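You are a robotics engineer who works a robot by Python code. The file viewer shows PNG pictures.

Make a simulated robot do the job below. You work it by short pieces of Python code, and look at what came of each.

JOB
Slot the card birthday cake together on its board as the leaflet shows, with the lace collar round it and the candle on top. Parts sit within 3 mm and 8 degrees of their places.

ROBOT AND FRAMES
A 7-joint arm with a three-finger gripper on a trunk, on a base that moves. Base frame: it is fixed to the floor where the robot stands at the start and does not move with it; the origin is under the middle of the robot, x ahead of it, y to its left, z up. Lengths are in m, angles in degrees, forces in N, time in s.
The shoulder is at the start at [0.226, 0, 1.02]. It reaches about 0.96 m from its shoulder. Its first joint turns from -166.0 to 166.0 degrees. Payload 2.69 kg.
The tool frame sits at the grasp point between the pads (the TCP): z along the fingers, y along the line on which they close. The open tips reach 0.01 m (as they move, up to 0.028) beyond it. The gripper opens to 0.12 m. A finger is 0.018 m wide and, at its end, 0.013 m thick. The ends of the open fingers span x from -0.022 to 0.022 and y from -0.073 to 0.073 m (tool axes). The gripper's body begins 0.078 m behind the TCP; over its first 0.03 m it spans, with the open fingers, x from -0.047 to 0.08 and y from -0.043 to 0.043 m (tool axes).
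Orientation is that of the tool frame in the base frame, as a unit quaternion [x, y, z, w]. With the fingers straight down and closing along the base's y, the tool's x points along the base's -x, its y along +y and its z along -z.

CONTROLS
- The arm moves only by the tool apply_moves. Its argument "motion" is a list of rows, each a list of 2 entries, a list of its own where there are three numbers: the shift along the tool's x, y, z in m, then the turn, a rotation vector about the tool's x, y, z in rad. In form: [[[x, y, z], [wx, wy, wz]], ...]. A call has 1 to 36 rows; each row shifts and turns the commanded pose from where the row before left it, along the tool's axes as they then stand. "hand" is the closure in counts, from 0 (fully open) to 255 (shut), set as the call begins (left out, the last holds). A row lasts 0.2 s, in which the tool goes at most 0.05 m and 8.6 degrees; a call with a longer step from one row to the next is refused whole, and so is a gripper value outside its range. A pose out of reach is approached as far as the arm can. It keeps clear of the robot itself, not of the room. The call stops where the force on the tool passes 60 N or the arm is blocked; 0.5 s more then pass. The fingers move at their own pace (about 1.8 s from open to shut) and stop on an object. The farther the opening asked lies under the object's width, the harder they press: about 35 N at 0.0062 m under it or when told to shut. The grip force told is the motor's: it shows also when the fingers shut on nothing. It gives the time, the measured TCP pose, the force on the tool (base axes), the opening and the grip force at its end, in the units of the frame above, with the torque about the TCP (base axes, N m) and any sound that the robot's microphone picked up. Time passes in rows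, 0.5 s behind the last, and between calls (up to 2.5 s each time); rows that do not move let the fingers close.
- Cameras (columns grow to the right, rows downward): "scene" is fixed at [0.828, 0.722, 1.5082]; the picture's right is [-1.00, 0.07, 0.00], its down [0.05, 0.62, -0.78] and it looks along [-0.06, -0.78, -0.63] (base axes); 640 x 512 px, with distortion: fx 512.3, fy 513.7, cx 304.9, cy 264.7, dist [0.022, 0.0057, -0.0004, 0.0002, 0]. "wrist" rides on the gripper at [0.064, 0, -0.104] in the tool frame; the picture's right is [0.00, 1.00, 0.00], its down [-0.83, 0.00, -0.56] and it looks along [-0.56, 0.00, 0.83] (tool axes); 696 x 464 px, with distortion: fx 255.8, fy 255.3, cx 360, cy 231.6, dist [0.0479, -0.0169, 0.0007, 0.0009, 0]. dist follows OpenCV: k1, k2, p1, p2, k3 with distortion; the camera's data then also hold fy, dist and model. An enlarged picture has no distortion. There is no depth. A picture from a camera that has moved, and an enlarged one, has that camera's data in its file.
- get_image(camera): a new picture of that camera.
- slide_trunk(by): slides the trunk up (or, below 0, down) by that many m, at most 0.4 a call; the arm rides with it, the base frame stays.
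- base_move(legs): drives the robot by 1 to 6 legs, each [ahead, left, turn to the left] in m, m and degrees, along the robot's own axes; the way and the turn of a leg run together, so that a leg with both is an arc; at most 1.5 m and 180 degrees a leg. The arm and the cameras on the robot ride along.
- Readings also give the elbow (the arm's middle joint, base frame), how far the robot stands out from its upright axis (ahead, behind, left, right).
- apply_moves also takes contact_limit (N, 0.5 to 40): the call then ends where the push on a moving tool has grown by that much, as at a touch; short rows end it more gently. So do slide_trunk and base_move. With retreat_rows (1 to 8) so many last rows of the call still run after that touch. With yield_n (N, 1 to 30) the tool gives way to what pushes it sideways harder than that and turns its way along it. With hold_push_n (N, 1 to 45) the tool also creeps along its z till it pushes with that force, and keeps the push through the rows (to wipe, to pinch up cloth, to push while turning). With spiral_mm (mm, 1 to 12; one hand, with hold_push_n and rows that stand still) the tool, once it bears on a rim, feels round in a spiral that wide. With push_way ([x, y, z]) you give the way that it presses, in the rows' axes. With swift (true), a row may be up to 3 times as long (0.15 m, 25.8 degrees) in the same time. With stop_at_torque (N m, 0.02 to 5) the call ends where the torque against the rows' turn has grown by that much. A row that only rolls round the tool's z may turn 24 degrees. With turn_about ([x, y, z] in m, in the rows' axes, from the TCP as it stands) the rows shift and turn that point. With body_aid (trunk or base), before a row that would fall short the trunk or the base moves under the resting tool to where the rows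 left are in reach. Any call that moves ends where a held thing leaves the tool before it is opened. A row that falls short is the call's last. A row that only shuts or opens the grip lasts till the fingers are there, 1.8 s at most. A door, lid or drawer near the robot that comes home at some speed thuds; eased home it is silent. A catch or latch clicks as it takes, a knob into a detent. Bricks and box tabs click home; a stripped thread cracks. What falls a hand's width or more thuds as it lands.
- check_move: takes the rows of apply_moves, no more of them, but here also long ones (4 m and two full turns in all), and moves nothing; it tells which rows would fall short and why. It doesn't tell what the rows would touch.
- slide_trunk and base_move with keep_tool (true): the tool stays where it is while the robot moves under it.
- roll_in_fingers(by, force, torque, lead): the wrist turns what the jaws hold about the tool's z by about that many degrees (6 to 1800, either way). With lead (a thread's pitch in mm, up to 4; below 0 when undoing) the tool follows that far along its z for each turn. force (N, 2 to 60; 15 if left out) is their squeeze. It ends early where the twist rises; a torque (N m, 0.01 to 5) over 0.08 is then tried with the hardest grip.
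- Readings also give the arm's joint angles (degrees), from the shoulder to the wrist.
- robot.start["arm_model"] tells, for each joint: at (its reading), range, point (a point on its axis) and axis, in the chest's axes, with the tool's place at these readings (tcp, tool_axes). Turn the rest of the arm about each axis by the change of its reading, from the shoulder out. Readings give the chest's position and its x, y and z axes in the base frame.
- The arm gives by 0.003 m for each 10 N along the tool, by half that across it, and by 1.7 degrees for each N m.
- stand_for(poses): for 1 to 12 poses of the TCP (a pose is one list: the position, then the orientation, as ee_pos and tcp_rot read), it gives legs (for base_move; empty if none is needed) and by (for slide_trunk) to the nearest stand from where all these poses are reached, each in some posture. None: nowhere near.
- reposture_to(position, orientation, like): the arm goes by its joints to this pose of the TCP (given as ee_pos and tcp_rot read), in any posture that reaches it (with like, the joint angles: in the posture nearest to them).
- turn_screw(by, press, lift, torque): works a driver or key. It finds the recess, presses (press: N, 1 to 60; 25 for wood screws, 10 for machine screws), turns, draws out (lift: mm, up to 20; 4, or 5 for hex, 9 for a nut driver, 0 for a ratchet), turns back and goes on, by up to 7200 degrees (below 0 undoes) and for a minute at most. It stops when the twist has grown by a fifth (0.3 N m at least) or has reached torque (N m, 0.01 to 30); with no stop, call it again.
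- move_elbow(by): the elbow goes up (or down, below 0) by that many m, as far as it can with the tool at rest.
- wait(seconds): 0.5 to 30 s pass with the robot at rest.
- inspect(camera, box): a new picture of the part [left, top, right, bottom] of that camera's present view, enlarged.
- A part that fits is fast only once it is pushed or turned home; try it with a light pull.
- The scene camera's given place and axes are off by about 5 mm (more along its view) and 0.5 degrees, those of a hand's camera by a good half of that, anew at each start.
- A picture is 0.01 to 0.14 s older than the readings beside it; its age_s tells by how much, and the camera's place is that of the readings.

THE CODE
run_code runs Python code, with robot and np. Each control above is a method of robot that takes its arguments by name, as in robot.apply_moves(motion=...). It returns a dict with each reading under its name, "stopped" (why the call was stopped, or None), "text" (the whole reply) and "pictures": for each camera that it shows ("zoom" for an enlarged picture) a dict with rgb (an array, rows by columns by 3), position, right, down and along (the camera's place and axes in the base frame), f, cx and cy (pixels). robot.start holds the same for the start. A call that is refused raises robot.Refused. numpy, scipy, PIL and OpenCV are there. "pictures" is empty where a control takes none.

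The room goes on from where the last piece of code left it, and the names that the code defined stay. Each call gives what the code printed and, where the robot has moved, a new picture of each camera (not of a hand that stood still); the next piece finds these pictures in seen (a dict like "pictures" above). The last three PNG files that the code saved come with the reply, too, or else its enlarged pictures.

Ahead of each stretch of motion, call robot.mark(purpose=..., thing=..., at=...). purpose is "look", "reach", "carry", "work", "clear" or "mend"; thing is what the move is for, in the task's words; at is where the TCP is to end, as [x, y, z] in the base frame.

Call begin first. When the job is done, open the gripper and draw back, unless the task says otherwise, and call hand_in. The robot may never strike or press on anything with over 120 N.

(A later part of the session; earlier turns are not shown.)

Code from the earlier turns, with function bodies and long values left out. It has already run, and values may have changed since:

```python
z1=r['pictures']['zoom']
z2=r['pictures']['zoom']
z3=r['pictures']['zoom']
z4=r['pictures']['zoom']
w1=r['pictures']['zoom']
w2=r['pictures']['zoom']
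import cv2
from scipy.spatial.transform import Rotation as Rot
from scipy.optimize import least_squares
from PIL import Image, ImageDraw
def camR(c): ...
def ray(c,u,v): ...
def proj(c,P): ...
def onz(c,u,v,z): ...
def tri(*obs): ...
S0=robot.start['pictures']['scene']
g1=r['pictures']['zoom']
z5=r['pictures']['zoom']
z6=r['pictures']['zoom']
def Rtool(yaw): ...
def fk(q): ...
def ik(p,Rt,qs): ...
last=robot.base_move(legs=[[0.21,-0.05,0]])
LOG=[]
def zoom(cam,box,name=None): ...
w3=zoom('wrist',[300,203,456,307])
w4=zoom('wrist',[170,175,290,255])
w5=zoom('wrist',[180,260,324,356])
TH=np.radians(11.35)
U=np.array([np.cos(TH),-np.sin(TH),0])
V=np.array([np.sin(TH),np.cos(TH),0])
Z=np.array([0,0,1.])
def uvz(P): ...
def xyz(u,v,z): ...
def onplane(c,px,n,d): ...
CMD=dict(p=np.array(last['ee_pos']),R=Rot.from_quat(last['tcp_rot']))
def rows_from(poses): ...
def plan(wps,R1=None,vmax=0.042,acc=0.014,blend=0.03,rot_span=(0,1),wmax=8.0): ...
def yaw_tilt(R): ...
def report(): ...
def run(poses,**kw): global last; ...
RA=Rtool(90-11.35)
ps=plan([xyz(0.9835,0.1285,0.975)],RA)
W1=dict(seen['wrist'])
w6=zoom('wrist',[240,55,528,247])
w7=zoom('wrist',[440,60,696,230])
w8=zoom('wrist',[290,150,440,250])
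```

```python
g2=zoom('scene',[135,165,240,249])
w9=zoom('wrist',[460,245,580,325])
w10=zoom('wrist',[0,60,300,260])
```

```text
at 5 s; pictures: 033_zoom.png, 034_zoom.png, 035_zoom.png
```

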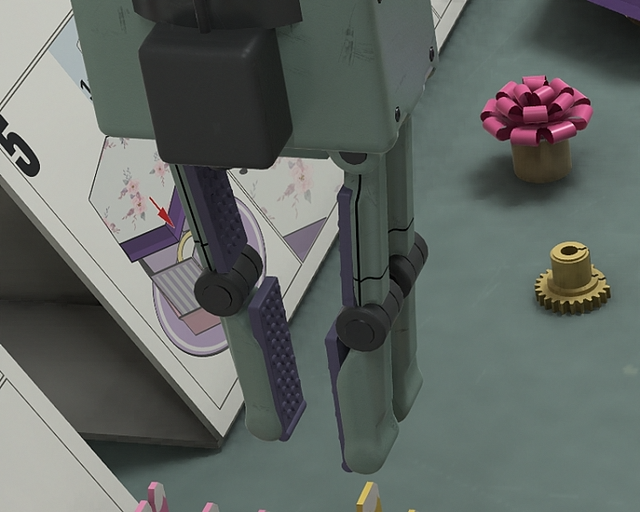

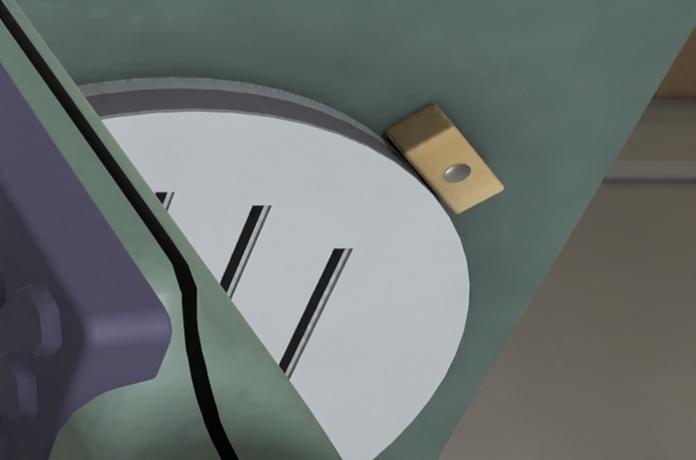

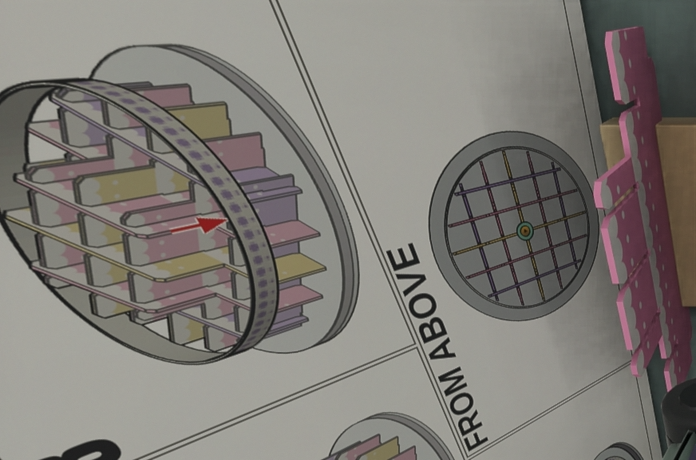

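```python
B3=np.array([U,V,Z]).T   # uvz->base
# parameters: name -> [value, prior mean, prior sigma]; lengths mm (uvz frame), angles deg
PAR={}
def addp(n,v,s): PAR[n]=[float(v),float(v),float(s)]
for i,a in enumerate('xyz'):
    addp('sc_t'+a,0,5 if a!='z' else 8);addp('sc_r'+a,0,0.5);addp('wc_t'+a,0,3);addp('wc_r'+a,0,0.3)
def shot(z):
    k='s%.1f'%z['t']
    if k+'_tx' not in PAR:
        for a in 'xyz': addp(k+'_t'+a,0,1.0 if a!='z' else 0.4);addp(k+'_r'+a,0,0.12)
    return k
def val(): return {k:v[0] for k,v in PAR.items()}
def corr(z,p=None):
    """camera in uvz mm frame: (pos, R)"""
    p=p or val()
    if '_R' not in z: z['_R']=B3.T@camR(z); z['_p']=uvz(z['position'])*1000
    R=z['_R'];o=z['_p'];k='sc' if z['cam']=='scene' else 'wc'
    o=o+R@np.array([p[k+'_t'+a] for a in 'xyz']);R=R@cv2.Rodrigues(np.radians([p[k+'_r'+a] for a in 'xyz']))[0]
    if k=='wc':
        s='s%.1f'%z['t']
        if s+'_tx' in p:
            D=cv2.Rodrigues(np.radians([p[s+'_r'+a] for a in 'xyz']))[0];e=uvz(z['ee'])*1000
            o=e+D@(o-e)+np.array([p[s+'_t'+a] for a in 'xyz']);R=D@R
    return o,R
def pj(z,P,cam=None):
    o,R=cam or corr(z);q=(np.atleast_2d(P)-o)@R
    return np.stack([z['f']*q[:,0]/q[:,2]+z['cx'],z['f']*q[:,1]/q[:,2]+z['cy']],1)
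def rayc(z,u,v):
    o,R=corr(z);d=R@np.array([(u-z['cx'])/z['f'],(v-z['cy'])/z['f'],1]);return o,d/np.linalg.norm(d)
def hit(z,px,ax,c):
    o,d=rayc(z,*px);return o+d*(c-o[ax])/d[ax]
b=uvz([0.8675,0.2004,0.835])*1000
addp('bu',b[0],20);addp('bv',b[1],20);addp('bz',835,20);addp('byaw',0,2);addp('pitch',24.2,2)
addp('sl0',65.5,5);addp('sl1',61,5);addp('sl2',47,5)
KIND=['vB','vA','vA','vB','pA','yB','pB','yA','pB','pA']
cs=[(0.7532,-0.0076),(0.7859,-0.0242),(0.8197,-0.0309),(0.8532,-0.0276),(0.8875,-0.049),(0.9204,-0.043),(0.9534,-0.05),(0.9895,-0.0675),(1.02,-0.063),(1.057,-0.0826)]
for i,c in enumerate(cs):
    a=uvz([*c,0])*1000;addp('k%du'%i,a[0],20);addp('k%dv'%i,a[1],20);addp('k%dyaw'%i,0,0.3);addp('k%dlean'%i,0,0.3)
addp('zA',837,20);addp('zB',830,20);addp('H1',40,0.01);addp('H2',72,10);addp('ryaw',0,2)
for n,v in dict(yL1=72,pL1=68,vL1=55,yL2=42,pL2=34).items(): addp(n,v,10)
addp('ch',2.5,0.01)
def rz(a): a=np.radians(a);return np.array([[np.cos(a),-np.sin(a),0],[np.sin(a),np.cos(a),0],[0,0,1]])
def ry(a): a=np.radians(a);return np.array([[np.cos(a),0,np.sin(a)],[0,1,0],[-np.sin(a),0,np.cos(a)]])
def rx(a): a=np.radians(a);return np.array([[1,0,0],[0,np.cos(a),-np.sin(a)],[0,np.sin(a),np.cos(a)]])
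def boardP(p,L): return np.array([p['bu'],p['bv'],p['bz']])+np.array(L,float)@rz(p['byaw']).T
def rackpose(p,i): return np.array([p['k%du'%i],p['k%dv'%i],p['z'+KIND[i][1]]]),rz(p['ryaw']+p['k%dyaw'%i])@ry(p['k%dlean'%i])
def cardP(p,i,L):
    o,R=rackpose(p,i);return o+np.array(L,float)@R.T
OBS=[]
def ob(z,px,fn,s=1.5):
    if z['cam']=='wrist': shot(z)
    OBS.append((z,np.array(px,float),fn,s))
def slotend(j,sg): return lambda p: boardP(p,[j*p['pitch'],sg*p['sl%d'%abs(j)],0])
for z,m,pl in ((z3,[(481,158.5),(421.5,122.5),(359.5,107.5),(293.5,110.5),(221,133.5)],[(440,379),(361.5,408),(286,411.5),(217,392.5),(156,348.5)]),
   (w3,[(245.5,133.5),(195.5,181),(174.5,229.5),(176.5,278),(202,327)],[(497,175),(514.5,231),(505.5,279.5),(477,322),(426.5,359)]),
   (w1,[(432.5,231),(408.5,250),(398.5,269)],[(562.5,247),(574.5,270),(571.5,290)]),
   (w9,[(343,248),(262,205),(167,191)],[])):
    for j,px in enumerate(m): ob(z,px,slotend(j-2,-1))
    for j,px in enumerate(pl): ob(z,px,slotend(j-2,1))
def top(i,tier,sg): return lambda p: cardP(p,i,[0,sg*(p[KIND[i][0]+'L%d'%tier]-p['ch']),p['H%d'%tier]])
for z,i,t,sg,px in [(z2,0,1,-1,(550,162)),(z2,0,1,1,(514,383)),(z2,3,1,-1,(239.5,138)),(z2,3,1,1,(176.5,355)),
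  (z2,1,1,-1,(446,135)),(z2,1,1,1,(400.5,353)),(z2,2,1,-1,(341.5,127)),(z2,2,1,1,(287.5,344)),
  (z2,4,2,-1,(113,66)),(z2,4,2,1,(70,190)),(z2,4,1,-1,(142,85)),(z2,4,1,1,(53,357)),
  (z1,5,2,-1,(552,92)),(z1,5,2,1,(490,250)),(z1,6,2,-1,(442,100)),(z1,6,2,1,(388,223)),(z1,7,2,-1,(340,56)),(z1,7,2,1,(265,211)),(z1,8,2,-1,(234,84)),(z1,8,2,1,(169,207)),(z1,9,2,-1,(126,56)),(z1,9,2,1,(54,177)),
  (z1,7,1,-1,(383,84)),(z1,7,1,1,(250,369)),(z1,8,1,1,(149,371)),(z1,6,1,1,(368,389)),(z1,5,1,1,(476,406)),(z1,9,1,1,(35,342)),
  (w7,0,1,-1,(641,106)),(w7,0,1,1,(441,428)),(w7,3,1,-1,(279,106)),(w7,3,1,1,(168,427)),(w7,2,1,-1,(422,110)),(w7,1,1,-1,(547,110)),(w7,2,1,1,(273,440)),(w7,1,1,1,(368,440)),
  (w6,5,2,-1,(534,165)),(w6,5,1,-1,(519,36)),(w6,6,2,-1,(410,194)),(w6,6,1,-1,(405,52)),(w6,8,2,-1,(177,192)),(w6,8,1,-1,(182,50)),(w6,7,2,-1,(294,169)),(w6,4,2,-1,(659,208)),(w6,4,1,-1,(641,56)),(w6,9,2,-1,(51,204)),(w6,9,1,-1,(62,54)),(w6,4,2,1,(599,402)),(w6,4,1,1,(540,430)),
  (w4,0,1,-1,(65,171)),(w4,0,1,1,(530,246)),(w5,3,1,1,(399,59)),(w5,4,1,1,(436,155)),(w5,5,1,1,(455,204)),(w5,5,2,1,(328,273)),(w5,6,1,1,(442,263)),(w5,6,2,1,(308,332)),(w5,7,1,1,(446,338)),(w5,7,2,1,(326,412)),(w5,8,1,1,(438,368))]:
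    ob(z,px,top(i,t,sg))
def solve(names,resfn,loss='soft_l1',verbose=True,nfev=30):
    base=val();x0=np.array([base[n] for n in names]);mu=np.array([PAR[n][1] for n in names]);sg=np.array([PAR[n][2] for n in names])
    def f(x):
        p=dict(base);p.update(zip(names,x));r=resfn(p)
        if loss=='soft_l1': r=np.sign(r)*np.sqrt(2*(np.sqrt(1+r*r)-1))
        elif loss=='cauchy': r=np.sign(r)*np.sqrt(np.log1p(r*r))
        return np.r_[r,(x-mu)/sg]
    def jac(x):
        f0=f(x);J=np.empty((len(f0),len(x)))
        for i in range(len(x)):
            y=x.copy();y[i]+=1e-4;J[:,i]=(f(y)-f0)/1e-4
        return J
    s=least_squares(f,x0,jac=jac,x_scale=np.minimum(sg,1),max_nfev=nfev,ftol=1e-5)
    cov=np.linalg.inv(s.jac.T@s.jac)
    for n,v in zip(names,s.x): PAR[n][0]=v
    if verbose: print('; '.join('%s %.2f±%.2f'%(n,v,np.sqrt(cov[i,i])) for i,(n,v) in enumerate(zip(names,s.x))))
    return s
def res_pts(p,obs=None):
    cams={};out=[]
    for z,px,fn,s in (OBS if obs is None else obs):
        if id(z) not in cams: cams[id(z)]=corr(z,p)
        out.append((pj(z,fn(p),cams[id(z)])[0]-px)/s)
    return np.concatenate(out)
s=solve(list(PAR),res_pts)
r=res_pts(val()).reshape(-1,2)*1.5;print(np.sqrt((r**2).mean()),[(i,OBS[i][1],r[i]) for i in range(len(r)) if np.abs(r[i]).max()>2.5])
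for rr in (robot.start,last): print(fk(np.array(rr['joint angles']))[0],np.array(rr['ee_pos'])-fk(np.array(rr['joint angles']))[0],rr['chest position'],rr['chest axes'])
```

```text
sc_tx -0.66±2.58; sc_rx 0.16±0.16; wc_tx -2.62±1.71; wc_rx 0.08±0.11; sc_ty 9.30±3.11; sc_ry -0.20±0.18; wc_ty -0.63±2.37; wc_ry -0.11±0.14; sc_tz 6.60±3.64; sc_rz -0.01±0.15; wc_tz -4.84±2.46; wc_rz 0.05±0.18; bu 813.76±1.17; bv 369.70±1.14; bz 829.81±3.18; byaw 0.17±0.23; pitch 24.07±0.16; sl0 65.53±0.41; sl1 61.17±0.36; sl2 46.94±0.31; k0u 744.46±1.65; k0v 138.59±1.91; k0yaw -0.10±0.20; k0lean 0.00±0.30; k1u 778.27±1.61; k1v 139.04±1.90; k1yaw -0.10±0.21; k1lean 0.00±0.30; k2u 812.32±1.57; k2v 139.19±1.89; k2yaw -0.04±0.21; k2lean 0.00±0.30; k3u 846.42±1.54; k3v 139.06±1.88; k3yaw 0.02±0.21; k3lean 0.00±0.30; k4u 880.83±1.54; k4v 139.27±1.86; k4yaw 0.14±0.19; k4lean -0.04±0.27; k5u 915.16±1.57; k5v 138.51±1.89; k5yaw 0.12±0.19; k5lean -0.01±0.27; k6u 949.22±1.61; k6v 138.75±1.91; k6yaw 0.04±0.21; k6lean -0.05±0.28; k7u 983.15±1.67; k7v 138.45±1.94; k7yaw -0.02±0.20; k7lean 0.07±0.28; k8u 1017.19±1.74; k8v 138.86±1.96; k8yaw 0.01±0.22; k8lean -0.04±0.28; k9u 1051.34±1.83; k9v 139.44±2.00; k9yaw -0.07±0.22; k9lean -0.03±0.28; zA 829.80±3.04; zB 821.50±3.07; H1 40.00±0.01; H2 74.72±0.30; ryaw 0.26±0.24; yL1 73.93±0.52; pL1 69.36±0.41; vL1 55.28±0.31; yL2 42.38±0.35; pL2 34.25±0.27; ch 2.50±0.01; s2.0_tx 0.17±0.89; s2.0_rx 0.01±0.10; s2.0_ty -0.45±0.84; s2.0_ry -0.03±0.10; s2.0_tz -0.29±0.38; s2.0_rz -0.13±0.09; s0.0_tx -0.41±0.93; s0.0_rx 0.03±0.11; s0.0_ty 0.26±0.88; s0.0_ry 0.02±0.10; s0.0_tz -0.00±0.39; s0.0_rz 0.03±0.11; s5.2_tx 0.16±0.97; s5.2_rx -0.02±0.10; s5.2_ty -0.08±0.97; s5.2_ry -0.04±0.11; s5.2_tz 0.35±0.38; s5.2_rz 0.09±0.10
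1.145036000757 [(58, array([441., 428.]), array([ 4.6679, -0.9793])), (65, array([534., 165.]), array([0.4388, 3.2397])), (66, array([519.,  36.]), array([ 0.444 , -3.6704])), (67, array([410., 194.]), array([1.3762, 4.1024])), (69, array([177., 192.]), array([-0.149 ,  5.2124])), (71, array([294., 169.]), array([0.2308, 4.1937])), (82, array([455., 204.]), array([-2.9142,  0.3591])), (84, array([442., 263.]), array([-2.9529,  0.0745])), (86, array([446., 338.]), array([-2.7523,  0.4024]))]
[0.3181 0.2283 0.0393] [0.1246 0.0011 1.0196] [0.1263, 0.0001, 1.0196] [[1.0, 0.0, 0.0], [0.0, 1.0, 0.0], [0.0, 0.0, 1.0]]
[ 0.6509 -0.0152 -0.0439] [ 0.3362 -0.0527  1.0187] [0.3355, -0.0512, 1.0191] [[1.0, -0.003, 0.0001], [0.003, 1.0, 0.0], [-0.0001, 0.0, 1.0]]
at 5 s; pictures: none, as the robot has not moved
```

```python
g1['ee']=np.array(robot.start['ee_pos']);g1['rot']=np.array(robot.start['tcp_rot']);g1['t']=0
WR=np.array([[0,1,0],[-0.83,0,-0.5577],[-0.5577,0,0.83]]).T
def toolpose(z,p):
    e=uvz(z['ee'])*1000;R=B3.T@Rot.from_quat(z['rot']).as_matrix()
    s='s%.1f'%z['t']
    if s+'_tx' in p:
        D=cv2.Rodrigues(np.radians([p[s+'_r'+a] for a in 'xyz']))[0]
        e=e+np.array([p[s+'_t'+a] for a in 'xyz']);R=D@R
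    return e,R
for z in (w1,w3,w6):
    Rt=Rot.from_quat(z['rot']).as_matrix();print(Rt.T@(z['position']-z['ee']),(Rt.T@camR(z)).ravel())
def toolP(z,fn):
    def g(p):
        e,R=toolpose(z,p);return e+R@np.array(fn(p))
    return g
addp('pw',8.7,0.5);addp('fx',13,0.5);addp('tip20',27,2);addp('tip120',9.5,0.7);addp('pf',0.5,0.7);addp('plen',35,5)
def pad(side,xc,sg,g,tip,base=0): return lambda p:[xc*p['fx']+sg*p['pw'],side*(g/2+p['pf']),p[tip]-base*p['plen']]
for z,px,fn in [(w8,(261,157),pad(-1,0,1,19.9,'tip20')),(w8,(432,53),pad(1,1,1,19.9,'tip20')),(w8,(424,195),pad(1,1,-1,19.9,'tip20')),(w8,(421,252),pad(1,-1,1,19.9,'tip20')),(w8,(415,352),pad(1,-1,-1,19.9,'tip20')),
  (w8,(220,367),pad(-1,0,1,19.9,'tip20',1)),(w8,(495,237),pad(1,1,1,19.9,'tip20',1)),(w8,(479,406),pad(1,1,-1,19.9,'tip20',1)),
  (w4,(420,131),pad(-1,0,1,120,'tip120')),(w4,(468,305),pad(-1,0,-1,120,'tip120')),
  (g2,(286,441),pad(-1,0,-1,19.9,'tip20')),(g2,(306,406),pad(-1,0,1,19.9,'tip20')),(g2,(343,470),pad(1,-1,-1,19.9,'tip20')),
  (g1,(342,289),pad(-1,0,-1,120,'tip120')),(g1,(382,289),pad(-1,0,1,120,'tip120'))]:
    ob(z,px,toolP(z,fn),3 if z['cam']=='wrist' else 1.5)
s=solve(list(PAR),res_pts)
r=res_pts(val()).reshape(-1,2)*1.5;print(np.sqrt((r**2).mean()),[(i,OBS[i][1],r[i]) for i in range(len(r)) if np.abs(r[i]).max()>2.5])
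```

```text
[ 0.0635 -0.001  -0.1032] [ 0.0055 -0.832  -0.5547  1.      0.0045  0.0032 -0.0001 -0.5547  0.8321]
[ 0.0655  0.0014 -0.1043] [ 0.0047 -0.8321 -0.5546  1.      0.0042  0.0022  0.0005 -0.5546  0.8321]
[ 0.0634 -0.0001 -0.1034] [ 0.0051 -0.8305 -0.5571  1.      0.0043  0.0027  0.0002 -0.5571  0.8305]
sc_tx -0.43±2.34; sc_rx 0.24±0.14; wc_tx -2.03±0.34; wc_rx 0.08±0.11; sc_ty 8.79±2.26; sc_ry -0.20±0.14; wc_ty 0.60±0.49; wc_ry -0.10±0.11; sc_tz 5.72±1.97; sc_rz 0.04±0.10; wc_tz -6.96±0.75; wc_rz 0.07±0.13; bu 813.41±0.81; bv 369.93±0.81; bz 832.46±1.09; byaw 0.14±0.18; pitch 24.05±0.11; sl0 65.49±0.30; sl1 61.13±0.24; sl2 46.92±0.23; k0u 744.07±0.74; k0v 139.02±0.82; k0yaw -0.09±0.20; k0lean 0.00±0.30; k1u 777.86±0.78; k1v 139.46±0.82; k1yaw -0.09±0.21; k1lean 0.00±0.30; k2u 811.87±0.79; k2v 139.58±0.82; k2yaw -0.03±0.21; k2lean 0.00±0.30; k3u 845.93±0.82; k3v 139.41±0.83; k3yaw 0.02±0.21; k3lean 0.00±0.30; k4u 880.30±0.85; k4v 139.60±0.81; k4yaw 0.15±0.19; k4lean -0.04±0.27; k5u 914.58±0.91; k5v 138.82±0.86; k5yaw 0.12±0.19; k5lean -0.01±0.27; k6u 948.60±0.96; k6v 139.05±0.89; k6yaw 0.03±0.21; k6lean -0.05±0.28; k7u 982.51±1.02; k7v 138.70±0.94; k7yaw -0.01±0.20; k7lean 0.06±0.28; k8u 1016.49±1.08; k8v 139.11±0.96; k8yaw -0.00±0.21; k8lean -0.04±0.28; k9u 1050.60±1.13; k9v 139.65±1.01; k9yaw -0.09±0.22; k9lean -0.02±0.28; zA 832.46±0.98; zB 824.16±1.00; H1 40.00±0.01; H2 74.72±0.25; ryaw 0.23±0.20; yL1 73.92±0.41; pL1 69.31±0.26; vL1 55.24±0.19; yL2 42.39±0.30; pL2 34.24±0.22; ch 2.50±0.01; s2.0_tx 0.25±0.73; s2.0_rx -0.00±0.10; s2.0_ty -0.67±0.74; s2.0_ry -0.03±0.09; s2.0_tz -0.29±0.37; s2.0_rz -0.14±0.09; s0.0_tx -0.40±0.86; s0.0_rx 0.02±0.11; s0.0_ty -0.01±0.85; s0.0_ry 0.02±0.09; s0.0_tz 0.07±0.38; s0.0_rz 0.02±0.10; s5.2_tx 0.10±0.93; s5.2_rx -0.02±0.10;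 s5.2_ty 0.40±0.87; s5.2_ry -0.06±0.10; s5.2_tz 0.27±0.37; s5.2_rz 0.05±0.09; pw 8.85±0.14; fx 12.90±0.21; tip20 25.64±0.86; tip120 9.82±0.65; pf 0.76±0.16; plen 47.03±0.58
1.5131050742938037 [(58, array([441., 428.]), array([ 4.6649, -0.9046])), (65, array([534., 165.]), array([0.4536, 3.1647])), (66, array([519.,  36.]), array([ 0.4036, -3.8798])), (67, array([410., 194.]), array([1.3442, 4.1984])), (69, array([177., 192.]), array([-0.2457,  5.3264])), (71, array([294., 169.]), array([0.0984, 4.0616])), (82, array([455., 204.]), array([-2.8758,  0.323 ])), (84, array([442., 263.]), array([-3.036 ,  0.0279])), (86, array([446., 338.]), array([-2.8218,  0.341 ])), (89, array([261., 157.]), array([-2.8699, -1.103 ])), (93, array([415., 352.]), array([1.504 , 5.9041])), (94, array([220., 367.]), array([ 4.3509, -0.8769])), (95, array([495., 237.]), array([-8.1756, -0.0442])), (96, array([479., 406.]), array([-7.4464,  1.8179])), (97, array([420., 131.]), array([0.7957, 4.4966]))]
at 5 s; pictures: none, as the robot has not moved
```

```python
def sync(z,rot=False):
    """set the commanded pose's place to the one seen by the cameras"""
    e,R=toolpose(z,val());d=e-uvz(CMD['p'])*1000;CMD['p']=B3@e/1000
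    if rot: CMD['R']=Rot.from_matrix(B3@R)
    print('sync shift',d)
def W(u,v,z): return xyz(u,v,z)/1000
def still(n=1): return [(CMD['p'].copy(),CMD['R'])]*n
sync(w6)
p=val();RA=Rtool(90-11.35+0.15);RB=Rtool(-11.35+0.15)
g=W(p['k7u'],p['k7v'],910)
robot.mark(purpose='reach',thing='yellow card with slots on top',at=list(g))
run(plan([g+Z*0.03,g],RA,vmax=0.025,acc=0.01),)
a1=zoom('wrist',[240,20,528,212])
a2=zoom('wrist',[260,170,470,310])
a3=zoom('scene',[140,215,245,299])
```

```text
sync shift [-2.246  -0.4086  0.0731]
t 6.5 stopped None | uvz [984.7202 138.4014 909.6   ] cmd [982.5109 138.6954 910.    ] | ypr [78.55 -0.02  0.16] | F(uvz) [-0.5  1.3  0. ] M [ 0.   -0.01 -0.01] gap 0.0199 grip 0.0
    joint angles: [-44.3, 108.0, 90.4, 87.2, -108.0, -90.7, -121.7]
    joints allow a turn about the tool's z of: [290.0, -50.0]
at 6 s; pictures: scene, wrist, 037_zoom.png, 038_zoom.png, 039_zoom.png
```

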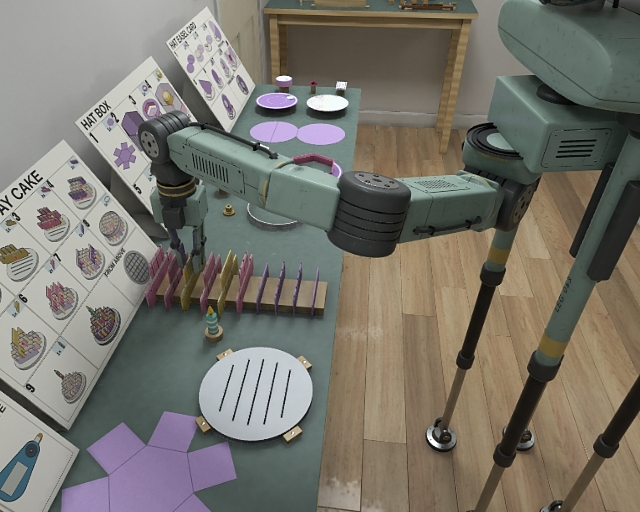

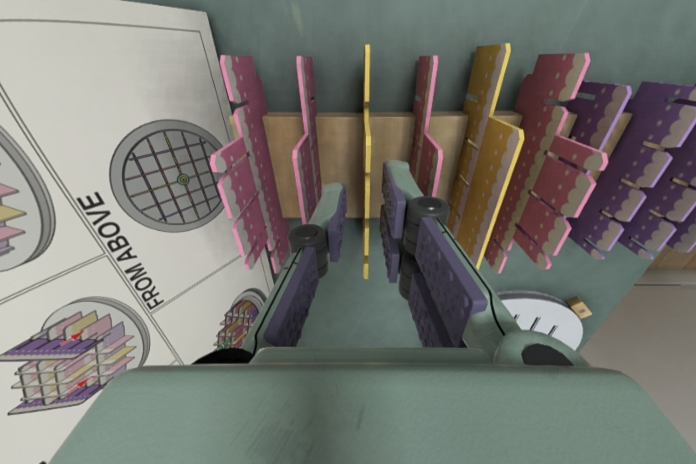

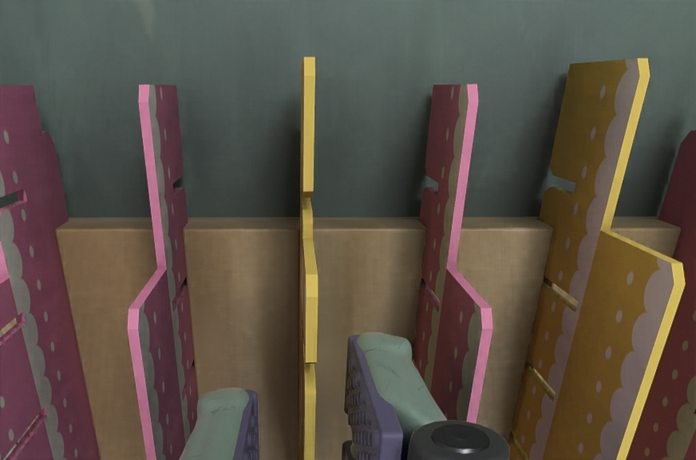

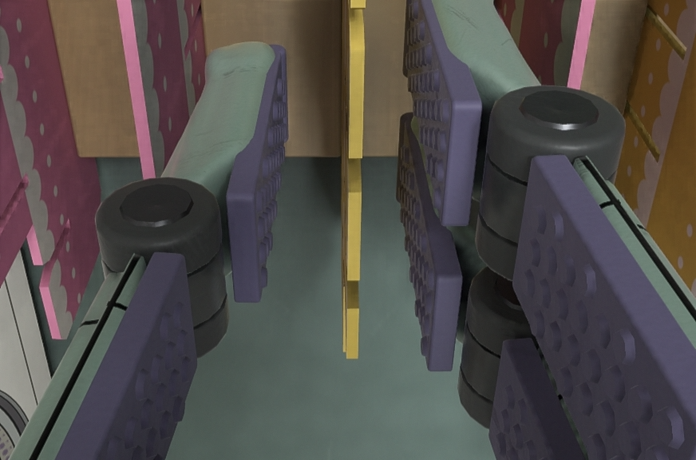

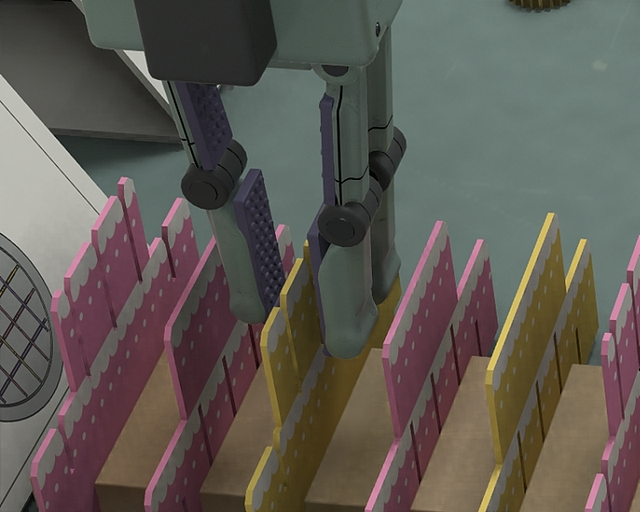

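```python
from scipy.ndimage import map_coordinates, gaussian_filter
addp('th',2.4,0.5);addp('sw',3.2,1);addp('td',8,3);addp('tin',9.5,3);PAR['ch'][2]=1.0
addp('bR',92,5);addp('bsw',5,2)
def outline(p,kind):
    """segments (s0,h0,s1,h1,flag) for +s half, outward normal to the right of the direction; flag 1 = front face only"""
    L1=p[kind[0]+'L1'];H1=p['H1'];H2=p['H2'];c=p['ch'];P=p['pitch'];w=p['sw']/2;two=kind[0]!='v';A=kind[1]=='A'
    S=[(L1,0,L1,H1-c,0),(L1,H1-c,L1-c,H1,0)];m=4.0
    if two:
        L2=p[kind[0]+'L2'];S+=[(L2,H1,L2,H2-c,0),(L2,H2-c,L2-c,H2,0)]
        if A: S+=[(L1-c,H1,2*P+m,H1,0),(2*P-m,H1,L2,H1,0),(L2-c,H2,P+m,H2,0),(P-m,H2,m,H2,0)]
        else: S+=[(L1-c,H1,L2,H1,0),(L2-c,H2,0,H2,0)]
    else:
        if A: S+=[(2*P-m,H1,P+m,H1,0),(P-m,H1,m,H1,0)]
        else: S+=[(L1-c,H1,0,H1,0)]
    for k in range(3):
        Ht=H2 if (two and k<2) else H1
        a,b=(Ht/2+2,Ht-6) if A else (6,Ht/2-2)
        S.append((k*P+w,b,k*P+w,a,1))
        if k: S.append((k*P-w,a,k*P-w,b,1))
    if A:
        Lt=L1-p['tin'];S+=[(Lt,0,L1,0,0),(Lt,-p['td']+3,Lt,0,0),(0,-p['td'],Lt-3,-p['td'],0)]
    else: S+=[(m,0,P-m,0,0),(P+m,0,2*P-m,0,0),(2*P+m,0,L1,0,0)]
    S=np.array(S,float);M=S[:,[2,3,0,1,4]].copy();M[:,[0,2]]*=-1
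    return np.r_[S,M]
def card_boxes(p,kind,o,R,e=0.0):
    L1=p[kind[0]+'L1'];t=p['th']/2+e;bs=[(o,R,np.array([-t,-L1-e,-e]),np.array([t,L1+e,p['H1']+e]))]
    if kind[0]!='v': L2=p[kind[0]+'L2'];bs.append((o,R,np.array([-t,-L2-e,5]),np.array([t,L2+e,p['H2']+e])))
    return bs
def hand_boxes(z,p):
    if 'ee' not in z: return []
    e,R=toolpose(z,p);g=z.get('gap',20)/2;bs=[]
    def b(lo,hi): bs.append((e,R,np.array(lo,float),np.array(hi,float)))
    tip=27 if g<35 else 12
    b([-10.5,-g-15,-22],[10.5,-g+0.2,tip]);b([-23.5,g-0.2,-22],[23.5,g+15,tip])
    b([-12,-g-23,-42],[12,-g-1,-19 if g<35 else -30]);b([-25,g+1,-42],[25,g+23,-19 if g<35 else -30])
    b([-11,-max(g+23,42),-80],[11,-min(g,14)-2,-36]);b([-24,min(g,14)+2,-80],[24,max(g+23,42),-36])
    if z['cam']=='scene': b([-70,-50,-300],[85,50,-76])
    else: b([-47,-45,-100],[25,45,-76])
    return bs
def occl(o,P,boxes):
    oc=np.zeros(len(P),bool)
    for bo,R,lo,hi in boxes:
        a=(o-bo)@R;d=(P-o)@R;d=np.where(np.abs(d)<1e-9,1e-9,d)
        t0=(lo-a)/d;t1=(hi-a)/d;tn=np.minimum(t0,t1).max(1);tf=np.maximum(t0,t1).min(1)
        oc|=(tn<tf)&(tn<1)&(tf>0)
    return oc
# state: per card ('rack',) | ('hand',key) | ('free',key)
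STATE={i:('rack',) for i in range(10)}
TC=np.array([[0,-1,0],[-1,0,0],[0,0,-1.]])  # card axes in tool axes
def cardpose(p,z,i):
    st=z['state'][i]
    if st[0]=='rack': return rackpose(p,i)
    k=st[1];Rl=rz(p[k+'yaw'])@ry(p[k+'lean'])@rx(p[k+'pit']);t=np.array([p[k+'u'],p[k+'v'],p[k+'z']])
    if st[0]=='hand':
        e,R=toolpose(z,p);R=R@TC;Ht=p['H1'] if KIND[i][0]=='v' else p['H2']
        return e+R@(t-Rl@np.array([0,0,Ht])),R@Rl     # t = card's top middle from the TCP
    Rb=rz(p['byaw'])@(rz(-90) if KIND[i][1]=='B' else np.eye(3))
    return np.array([p['bu'],p['bv'],p['bz']])+Rb@t,Rb@Rl
def board_segs(p):
    S=[]
    for j in range(-2,3):
        L=p['sl%d'%abs(j)];w=p['bsw']/2;c=j*p['pitch']
        S+=[[c-w,-L,0,c-w,L,0],[c+w,-L,0,c+w,L,0],[c-w,-L,0,c+w,-L,0],[c-w,L,0,c+w,L,0]]
    a=np.linspace(0,2*np.pi,121);C=np.stack([p['bR']*np.cos(a),p['bR']*np.sin(a),0*a],1)
    return np.r_[np.array(S),np.c_[C[:-1],C[1:]]]
def segs(p,z,obj):
    if obj=='board':
        S=board_segs(p);return boardP(p,S[:,:3]),boardP(p,S[:,3:])
    S=outline(p,KIND[obj]);o,R=cardpose(p,z,obj);t=p['th']/2;n=len(S)
    x=np.r_[np.full(n,-t),np.full(n,t)];S=np.r_[S,S]
    return o+np.c_[x,S[:,0],S[:,1]]@R.T,o+np.c_[x,S[:,2],S[:,3]]@R.T
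def samples(z,p,objs=None,step=9,slots=False):
    cam=corr(z,p);o=cam[0];H,Wd=z['rgb'].shape[:2];out={}
    fixed=hand_boxes(z,p)+[(np.array([897,p['k4v']-0.5,0]),rz(p['ryaw']),np.array([-174,-39.5,800]),np.array([174,39.5,p['bz']+11])),
        (np.array([p['bu'],p['bv'],p['bz']]),np.eye(3),np.array([-70,-70,-20]),np.array([70,70,-0.3]))]
    if z.get('candle',True): fixed.append((np.array([915,257,820.]),np.eye(3),np.array([-11,-11,0]),np.array([11,11,72])))
    cb={i:card_boxes(p,KIND[i],*cardpose(p,z,i),e=0.5) for i in range(10)}
    for obj in (objs if objs is not None else ['board']+list(range(10))):
        A,Bp=segs(p,z,obj)
        ok=(((A-o)@cam[1])[:,2]>20)&(((Bp-o)@cam[1])[:,2]>20)
        a=pj(z,A,cam);b=pj(z,Bp,cam);ln=np.linalg.norm(b-a,axis=1);ok&=ln>5
        if obj=='board':
            if not slots: ok[:20]=False
            own=[]
        else:
            S=outline(p,KIND[obj]);n=len(S);co,R=cardpose(p,z,obj);lo=(o-co)@R;S=np.r_[S,S];sd=np.r_[-np.ones(n),np.ones(n)]
            fr=(lo[0]*sd-p['th']/2)/np.linalg.norm(lo)
            nrm=np.c_[S[:,3]-S[:,1],-(S[:,2]-S[:,0])];nrm/=np.linalg.norm(nrm,axis=1)[:,None]+1e-9
            dv=lo[1:]-S[:,:2];side=(nrm*dv).sum(1)/np.linalg.norm(lo)
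            wpx=side*p['th']*z['f']/np.linalg.norm(lo)
            ok&=np.where(S[:,4]==1,fr>0.25,((fr>0)&((wpx<0)|(wpx>3)))|((fr<=0)&(wpx>0.5)))
            own=card_boxes(p,KIND[obj],co,R,e=-0.3)
            if z['state'][obj][0]=='free' and abs(co[2]-p['bz'])<2: ok&=~((S[:,1]<=0)&(S[:,3]<=0))
        idx=[];fr_=[]
        for k in np.where(ok)[0]:
            m=int(min(60,max(1,ln[k]//step)));idx+=[k]*m;fr_+=list((np.arange(m)+0.5)/m)
        if not idx: continue
        idx=np.array(idx);f=np.array(fr_);P=A[idx]+(Bp-A)[idx]*f[:,None];px=pj(z,P,cam)
        keep=(px[:,0]>8)&(px[:,0]<Wd-8)&(px[:,1]>8)&(px[:,1]<H-8)
        keep&=~occl(o,P,fixed+own+[b_ for i in cb if i!=obj for b_ in cb[i]])
        if z['cam']=='wrist':
            q=(P-o)@cam[1];keep&=q[:,1]/q[:,2]<0.44
        if keep.sum()==0: continue
        t=(b-a)[idx]/ln[idx,None]
        out[obj]=dict(idx=idx[keep],f=f[keep],px=px[keep],n=np.c_[-t[:,1],t[:,0]][keep])
    return out
def measure(z,S,rad=4,thr=3.0):
    if '_g' not in z: z['_g']=gaussian_filter(z['rgb'].astype(float),(0.7,0.7,0))
    im=z['_g'];d=np.arange(-rad-1,rad+1.01,0.5)
    for obj in list(S):
        s=S[obj];n=s['n'];t=np.c_[n[:,1],-n[:,0]];pr=0
        for k in (-2,-1,0,1,2):
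            q=s['px'][:,None,:]+n[:,None,:]*d[None,:,None]+t[:,None,:]*k
            pr=pr+np.stack([map_coordinates(im[:,:,c],[q[...,1],q[...,0]],order=1,mode='nearest') for c in range(3)],-1)/5
        g=np.linalg.norm(pr[:,2:]-pr[:,:-2],axis=2);dd=d[1:-1]
        lm=np.zeros_like(g,bool);lm[:,1:-1]=(g[:,1:-1]>=g[:,:-2])&(g[:,1:-1]>g[:,2:])
        sc=np.where(lm&(g>thr),g**0.7*np.exp(-0.5*(dd/(rad*0.6))**2),0);j=np.clip(sc.argmax(1),1,len(dd)-2);r=np.arange(len(j));ok=sc.max(1)>0
        a,b,c=g[r,j-1],g[r,j],g[r,j+1];off=dd[j]+0.5*np.clip(0.5*(a-c)/np.minimum(a-2*b+c,-1e-6),-1,1)
        s['m']=s['px']+n*off[:,None]
        for k in s: s[k]=s[k][ok]
        if ok.sum()==0: del S[obj]
    return S
def res_edge(p,data,sig=0.8):
    out=[]
    for z,S in data:
        cam=corr(z,p)
        for obj,s in S.items():
            A,Bp=segs(p,z,obj);P=A[s['idx']]+(Bp-A)[s['idx']]*s['f'][:,None]
            out.append(((pj(z,P,cam)-s['m'])*s['n']).sum(1)/sig)
    return np.concatenate(out)
def overlay(z,name,objs=None,sc=2,slots=True,crop=None):
    S=samples(z,val(),objs,step=6,slots=slots);im=Image.fromarray(z['rgb']).resize((z['rgb'].shape[1]*sc,z['rgb'].shape[0]*sc),Image.BICUBIC);d=ImageDraw.Draw(im)
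    for s in S.values():
        for x,y in (s['px']+0.5)*sc-0.5: d.rectangle([x-0.5,y-0.5,x+0.5,y+0.5],fill=(0,255,255))
    if crop: im=im.crop([c*sc for c in crop])
    im.save(name+'.png')
for z in [z1,z2,z3,z4,z5,g1,w1,w2]+LOG:
    z['state']=dict(STATE);z['gap']=120 if z.get('t',0)<3 else 19.9
def zoom(cam,box):
    r=robot.inspect(camera=cam,box=[int(b) for b in box]); z=dict(r['pictures']['zoom']); z['cam']=cam
    z['ee']=np.array(last['ee_pos']); z['rot']=np.array(last['tcp_rot']); z['t']=last['time_s'];z['state']=dict(STATE);z['gap']=last['finger_gap']*1000
    z['cmd']=(CMD['p'].copy(),CMD['R']);z['q']=last['joint angles'];shot(z);LOG.append(z); return z
for z in (a1,a2,a3): shot(z)
for z,i,t,sg,px in [(a1,8,1,-1,(143,100)),(a1,8,2,-1,(133,328)),(a1,7,1,-1,(309,75)),(a1,7,2,-1,(311,297)),(a1,6,1,-1,(474,99)),(a1,6,2,-1,(488,328)),(a1,5,1,-1,(645,73)),(a1,5,2,-1,(681,284))]: ob(z,px,top(i,t,sg),2)
def shotnames(z): k=shot(z);return [k+'_'+a+b for a in 'tr' for b in 'xyz']
solve(shotnames(a1),res_pts)
overlay(a1,'o1');overlay(z1,'o2');overlay(w3,'o3')
```

```text
s6.5_tx -1.34±0.18; s6.5_ty -1.54±0.19; s6.5_tz -0.66±0.32; s6.5_rx 0.11±0.12; s6.5_ry -0.03±0.11; s6.5_rz -0.03±0.11
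at 6 s; pictures: o1.png, o2.png, o3.png
```

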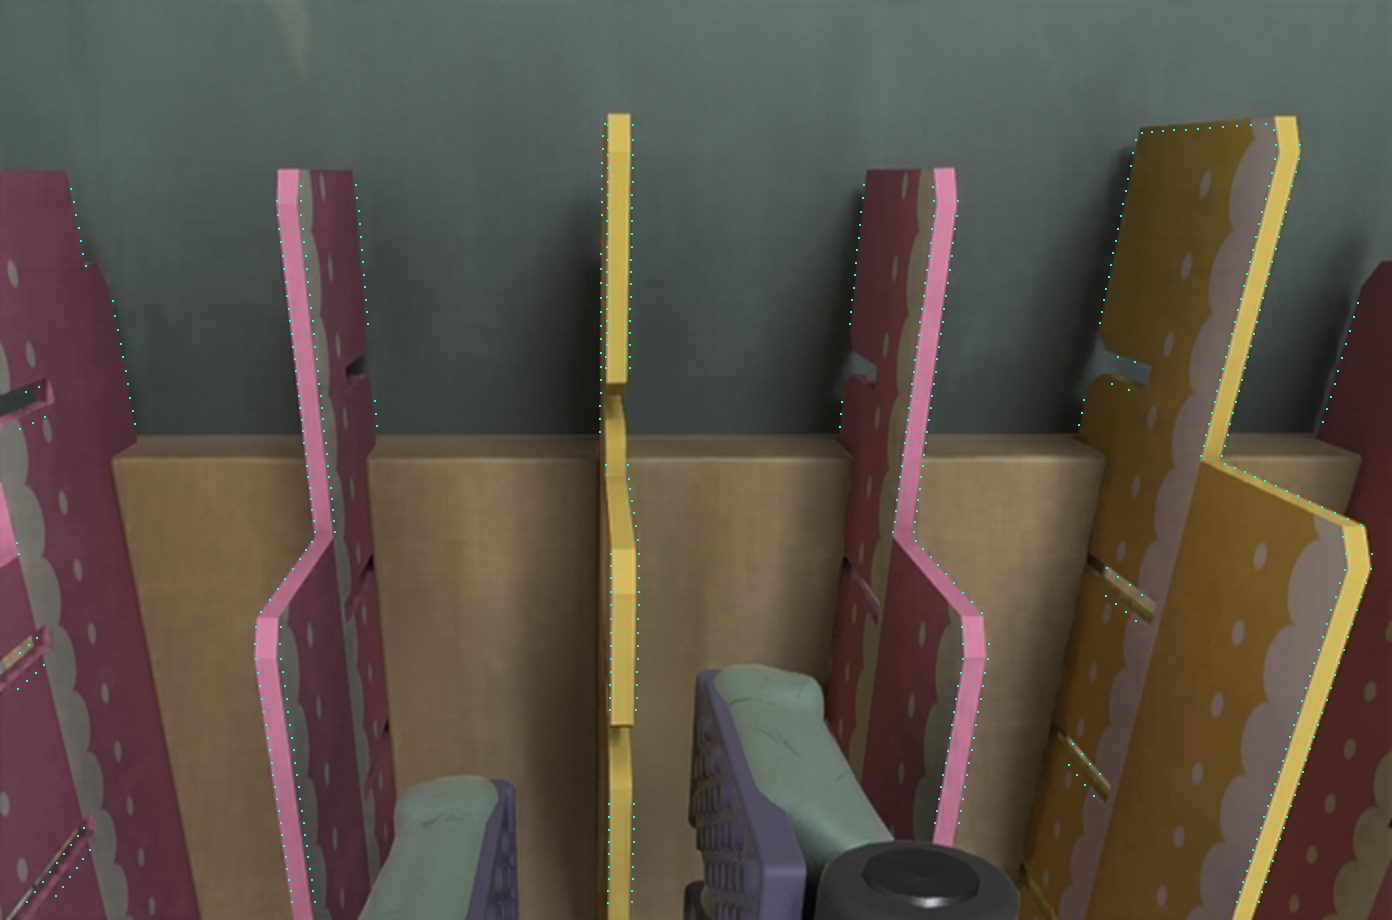

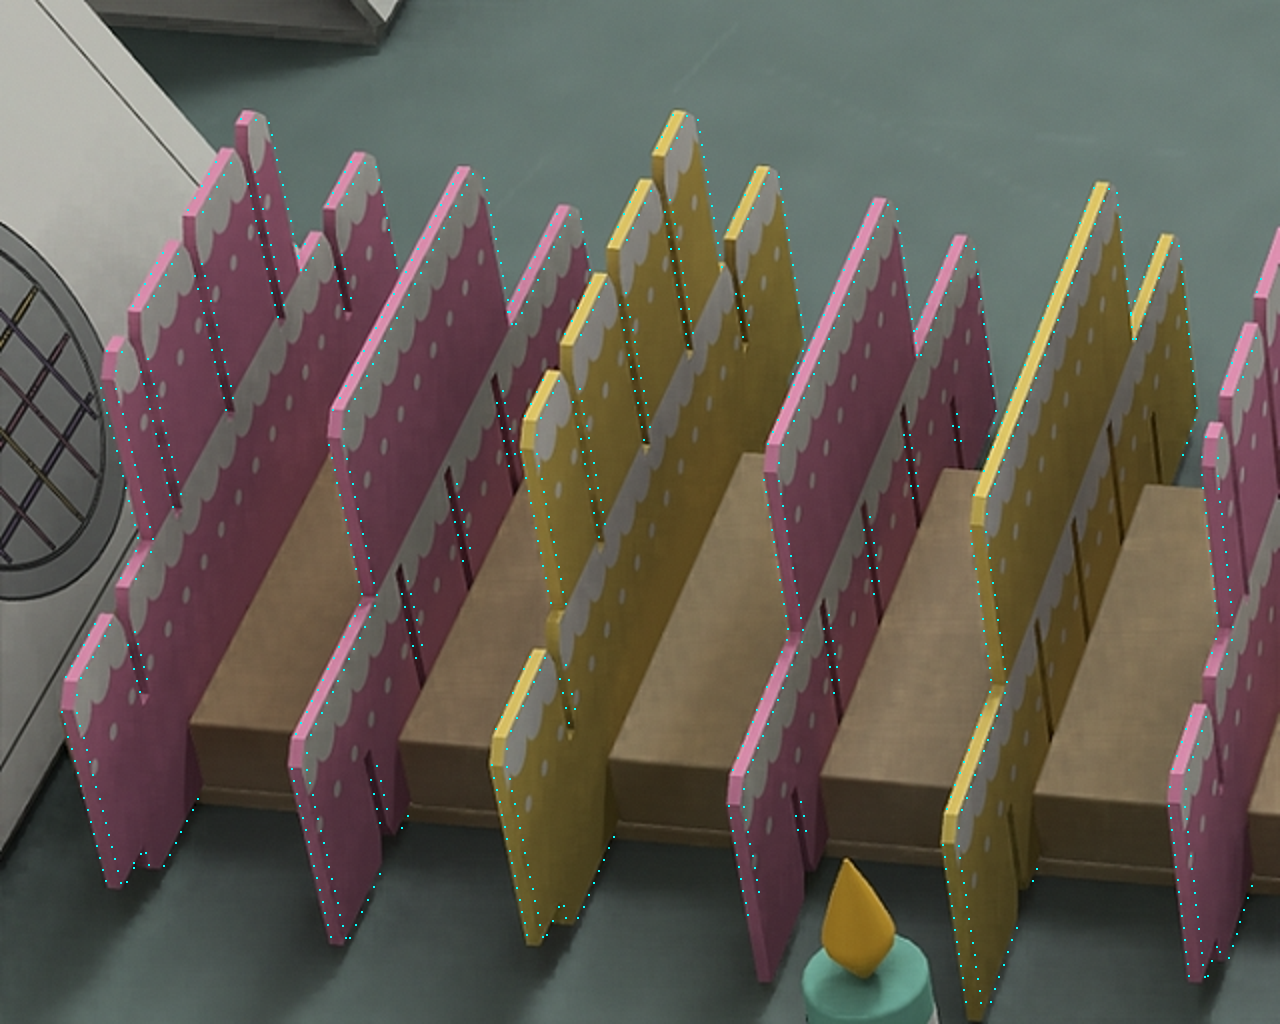

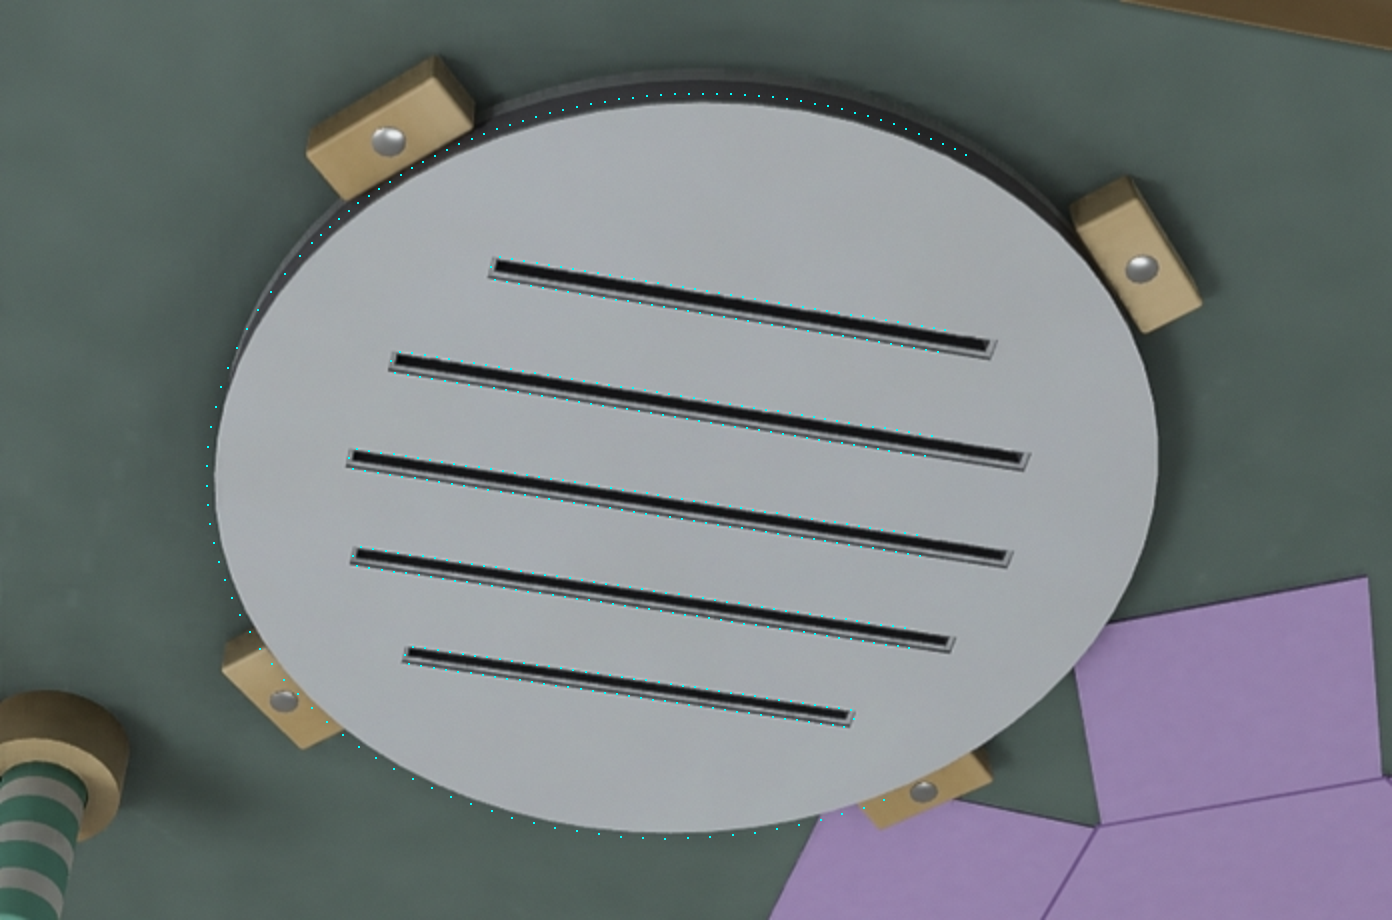

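```python
import time
Rm=sum(Rot.from_quat(z['rot']).as_matrix().T@camR(z) for z in (w1,w3,w6,a1));u_,_,vt=np.linalg.svd(Rm);Rm=u_@vt;Tm=np.array([64,0,-104.])
def toolpose(z,p):
    if '_e' not in z: z['_e']=uvz(z['ee'])*1000;z['_Rt']=B3.T@Rot.from_quat(z['rot']).as_matrix()
    e,R=z['_e'],z['_Rt'];s='s%.1f'%z['t']
    if s+'_tx' in p:
        e=e+np.array([p[s+'_t'+a] for a in 'xyz']);R=cv2.Rodrigues(np.radians([p[s+'_r'+a] for a in 'xyz']))[0]@R
    return e,R
def corr(z,p=None):
    p=p or val()
    if z['cam']=='scene':
        if '_R' not in z: z['_R']=B3.T@camR(z); z['_p']=uvz(z['position'])*1000
        R=z['_R'];o=z['_p'];k='sc'
    else:
        e,Rt=toolpose(z,p);o=e+Rt@Tm;R=Rt@Rm;k='wc'
    return o+R@np.array([p[k+'_t'+a] for a in 'xyz']),R@cv2.Rodrigues(np.radians([p[k+'_r'+a] for a in 'xyz']))[0]
def shot(z):
    k='s%.1f'%z['t']
    if k+'_tx' not in PAR:
        for a in 'xyz': addp(k+'_t'+a,0,1.2 if a!='z' else 0.5);addp(k+'_r'+a,0,0.15)
    return k
for k in PAR:
    if k[0]=='s' and k[1].isdigit(): PAR[k][2]=0.15 if '_r' in k else (0.5 if k[-1]=='z' else 1.2)
PAR['H1'][2]=3;PAR['th'][0]=2.05;PAR['bR'][0]=90.5;PAR['ch'][0]=3
solve(list(PAR),res_pts,verbose=False)
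IM=[z1,z2,z3,w1,w3,w4,w5,w6,w7,w9,a1,a2,a3]
t0=time.time()
for rad in (6,3,2):
    data=[(z,measure(z,samples(z,val(),step=14),rad)) for z in IM]
    s=solve(list(PAR),lambda p:np.r_[res_pts(p),res_edge(p,data)],loss='cauchy',verbose=rad==2,nfev=8)
    r=res_edge(val(),data,1);print(len(r),np.median(np.abs(r)),time.time()-t0)
for z in (w1,w3,w6,a1):
    e,R=toolpose(z,val());print(e,yaw_tilt(Rot.from_matrix(B3@R)),uvz(z['position'])*1000-(B3.T@camR(z))@Rm.T@Tm)
overlay(a1,'o1');overlay(z2,'o2');overlay(w7,'o3')
```

```text
2353 0.09045753983992419 7.970091342926025
2306 0.0727526527285376 13.562230825424194
sc_tx -3.23±1.61; sc_rx -0.07±0.04; wc_tx -1.85±0.30; wc_rx -0.04±0.08; sc_ty 4.67±0.95; sc_ry -0.06±0.10; wc_ty -0.46±0.46; wc_ry -0.20±0.10; sc_tz 7.24±1.80; sc_rz 0.06±0.08; wc_tz -4.87±0.69; wc_rz 0.22±0.11; bu 814.65±0.71; bv 369.41±0.72; bz 831.54±0.91; byaw -0.06±0.17; pitch 24.02±0.05; sl0 65.27±0.30; sl1 60.94±0.24; sl2 46.76±0.22; k0u 744.41±0.64; k0v 139.48±0.67; k0yaw 0.00±0.10; k0lean 0.08±0.12; k1u 778.49±0.64; k1v 139.42±0.66; k1yaw -0.03±0.11; k1lean 0.02±0.13; k2u 812.53±0.65; k2v 139.40±0.66; k2yaw -0.00±0.10; k2lean 0.04±0.12; k3u 846.57±0.67; k3v 139.34±0.67; k3yaw -0.00±0.10; k3lean 0.07±0.13; k4u 880.67±0.69; k4v 139.42±0.68; k4yaw -0.01±0.10; k4lean 0.02±0.05; k5u 914.73±0.71; k5v 139.36±0.70; k5yaw -0.00±0.10; k5lean 0.01±0.05; k6u 948.71±0.75; k6v 139.39±0.72; k6yaw 0.02±0.10; k6lean 0.03±0.05; k7u 982.74±0.79; k7v 139.39±0.76; k7yaw 0.01±0.10; k7lean 0.02±0.04; k8u 1016.76±0.83; k8v 139.35±0.80; k8yaw 0.01±0.10; k8lean -0.01±0.05; k9u 1050.76±0.87; k9v 139.38±0.84; k9yaw 0.00±0.10; k9lean 0.00±0.06; zA 831.49±0.90; zB 823.50±0.91; H1 40.06±0.11; H2 75.11±0.18; ryaw -0.02±0.15; yL1 74.00±0.17; pL1 69.70±0.15; vL1 55.49±0.12; yL2 41.98±0.11; pL2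 33.77±0.08; ch 2.87±0.07; s2.0_tx -0.69±0.76; s2.0_rx -0.08±0.09; s2.0_ty 0.59±0.76; s2.0_ry -0.02±0.09; s2.0_tz -0.18±0.38; s2.0_rz -0.14±0.08; s0.0_tx 0.45±0.96; s0.0_rx -0.03±0.13; s0.0_ty 0.13±0.96; s0.0_ry 0.03±0.10; s0.0_tz 0.03±0.44; s0.0_rz 0.06±0.11; s5.2_tx 0.43±0.79; s5.2_rx 0.07±0.09; s5.2_ty -0.00±0.76; s5.2_ry -0.01±0.08; s5.2_tz 0.22±0.30; s5.2_rz 0.00±0.08; pw 8.98±0.14; fx 12.98±0.19; tip20 27.06±0.81; tip120 9.57±0.65; pf 0.55±0.16; plen 46.50±0.55; th 2.10±0.01; sw 2.76±0.05; td 7.99±0.14; tin 10.03±0.19; bR 90.10±0.19; bsw 5.00±2.00; s6.5_tx -0.35±0.79; s6.5_rx -0.04±0.09; s6.5_ty -0.93±0.76; s6.5_ry 0.11±0.09; s6.5_tz -0.00±0.33; s6.5_rz 0.00±0.08
2308 0.07116353851995064 18.12190842628479
[ 389.3447  312.1703 1058.9306] [-0.0531 -0.0841 -0.022 ] [ 389.5354  311.0881 1058.0865]
[ 607.8189  302.8605 1058.5178] [-0.2589 -0.0043 -0.0815] [ 606.7242  303.1587 1058.9517]
[981.5855 127.6905 975.0193] [78.7172  0.2126  0.171 ] [981.3324 128.5015 974.3061]
[984.3725 137.4667 909.5974] [78.5571  0.0986  0.1467] [985.7361 138.6973 908.5292]
at 6 s; pictures: o1.png, o2.png, o3.png
```

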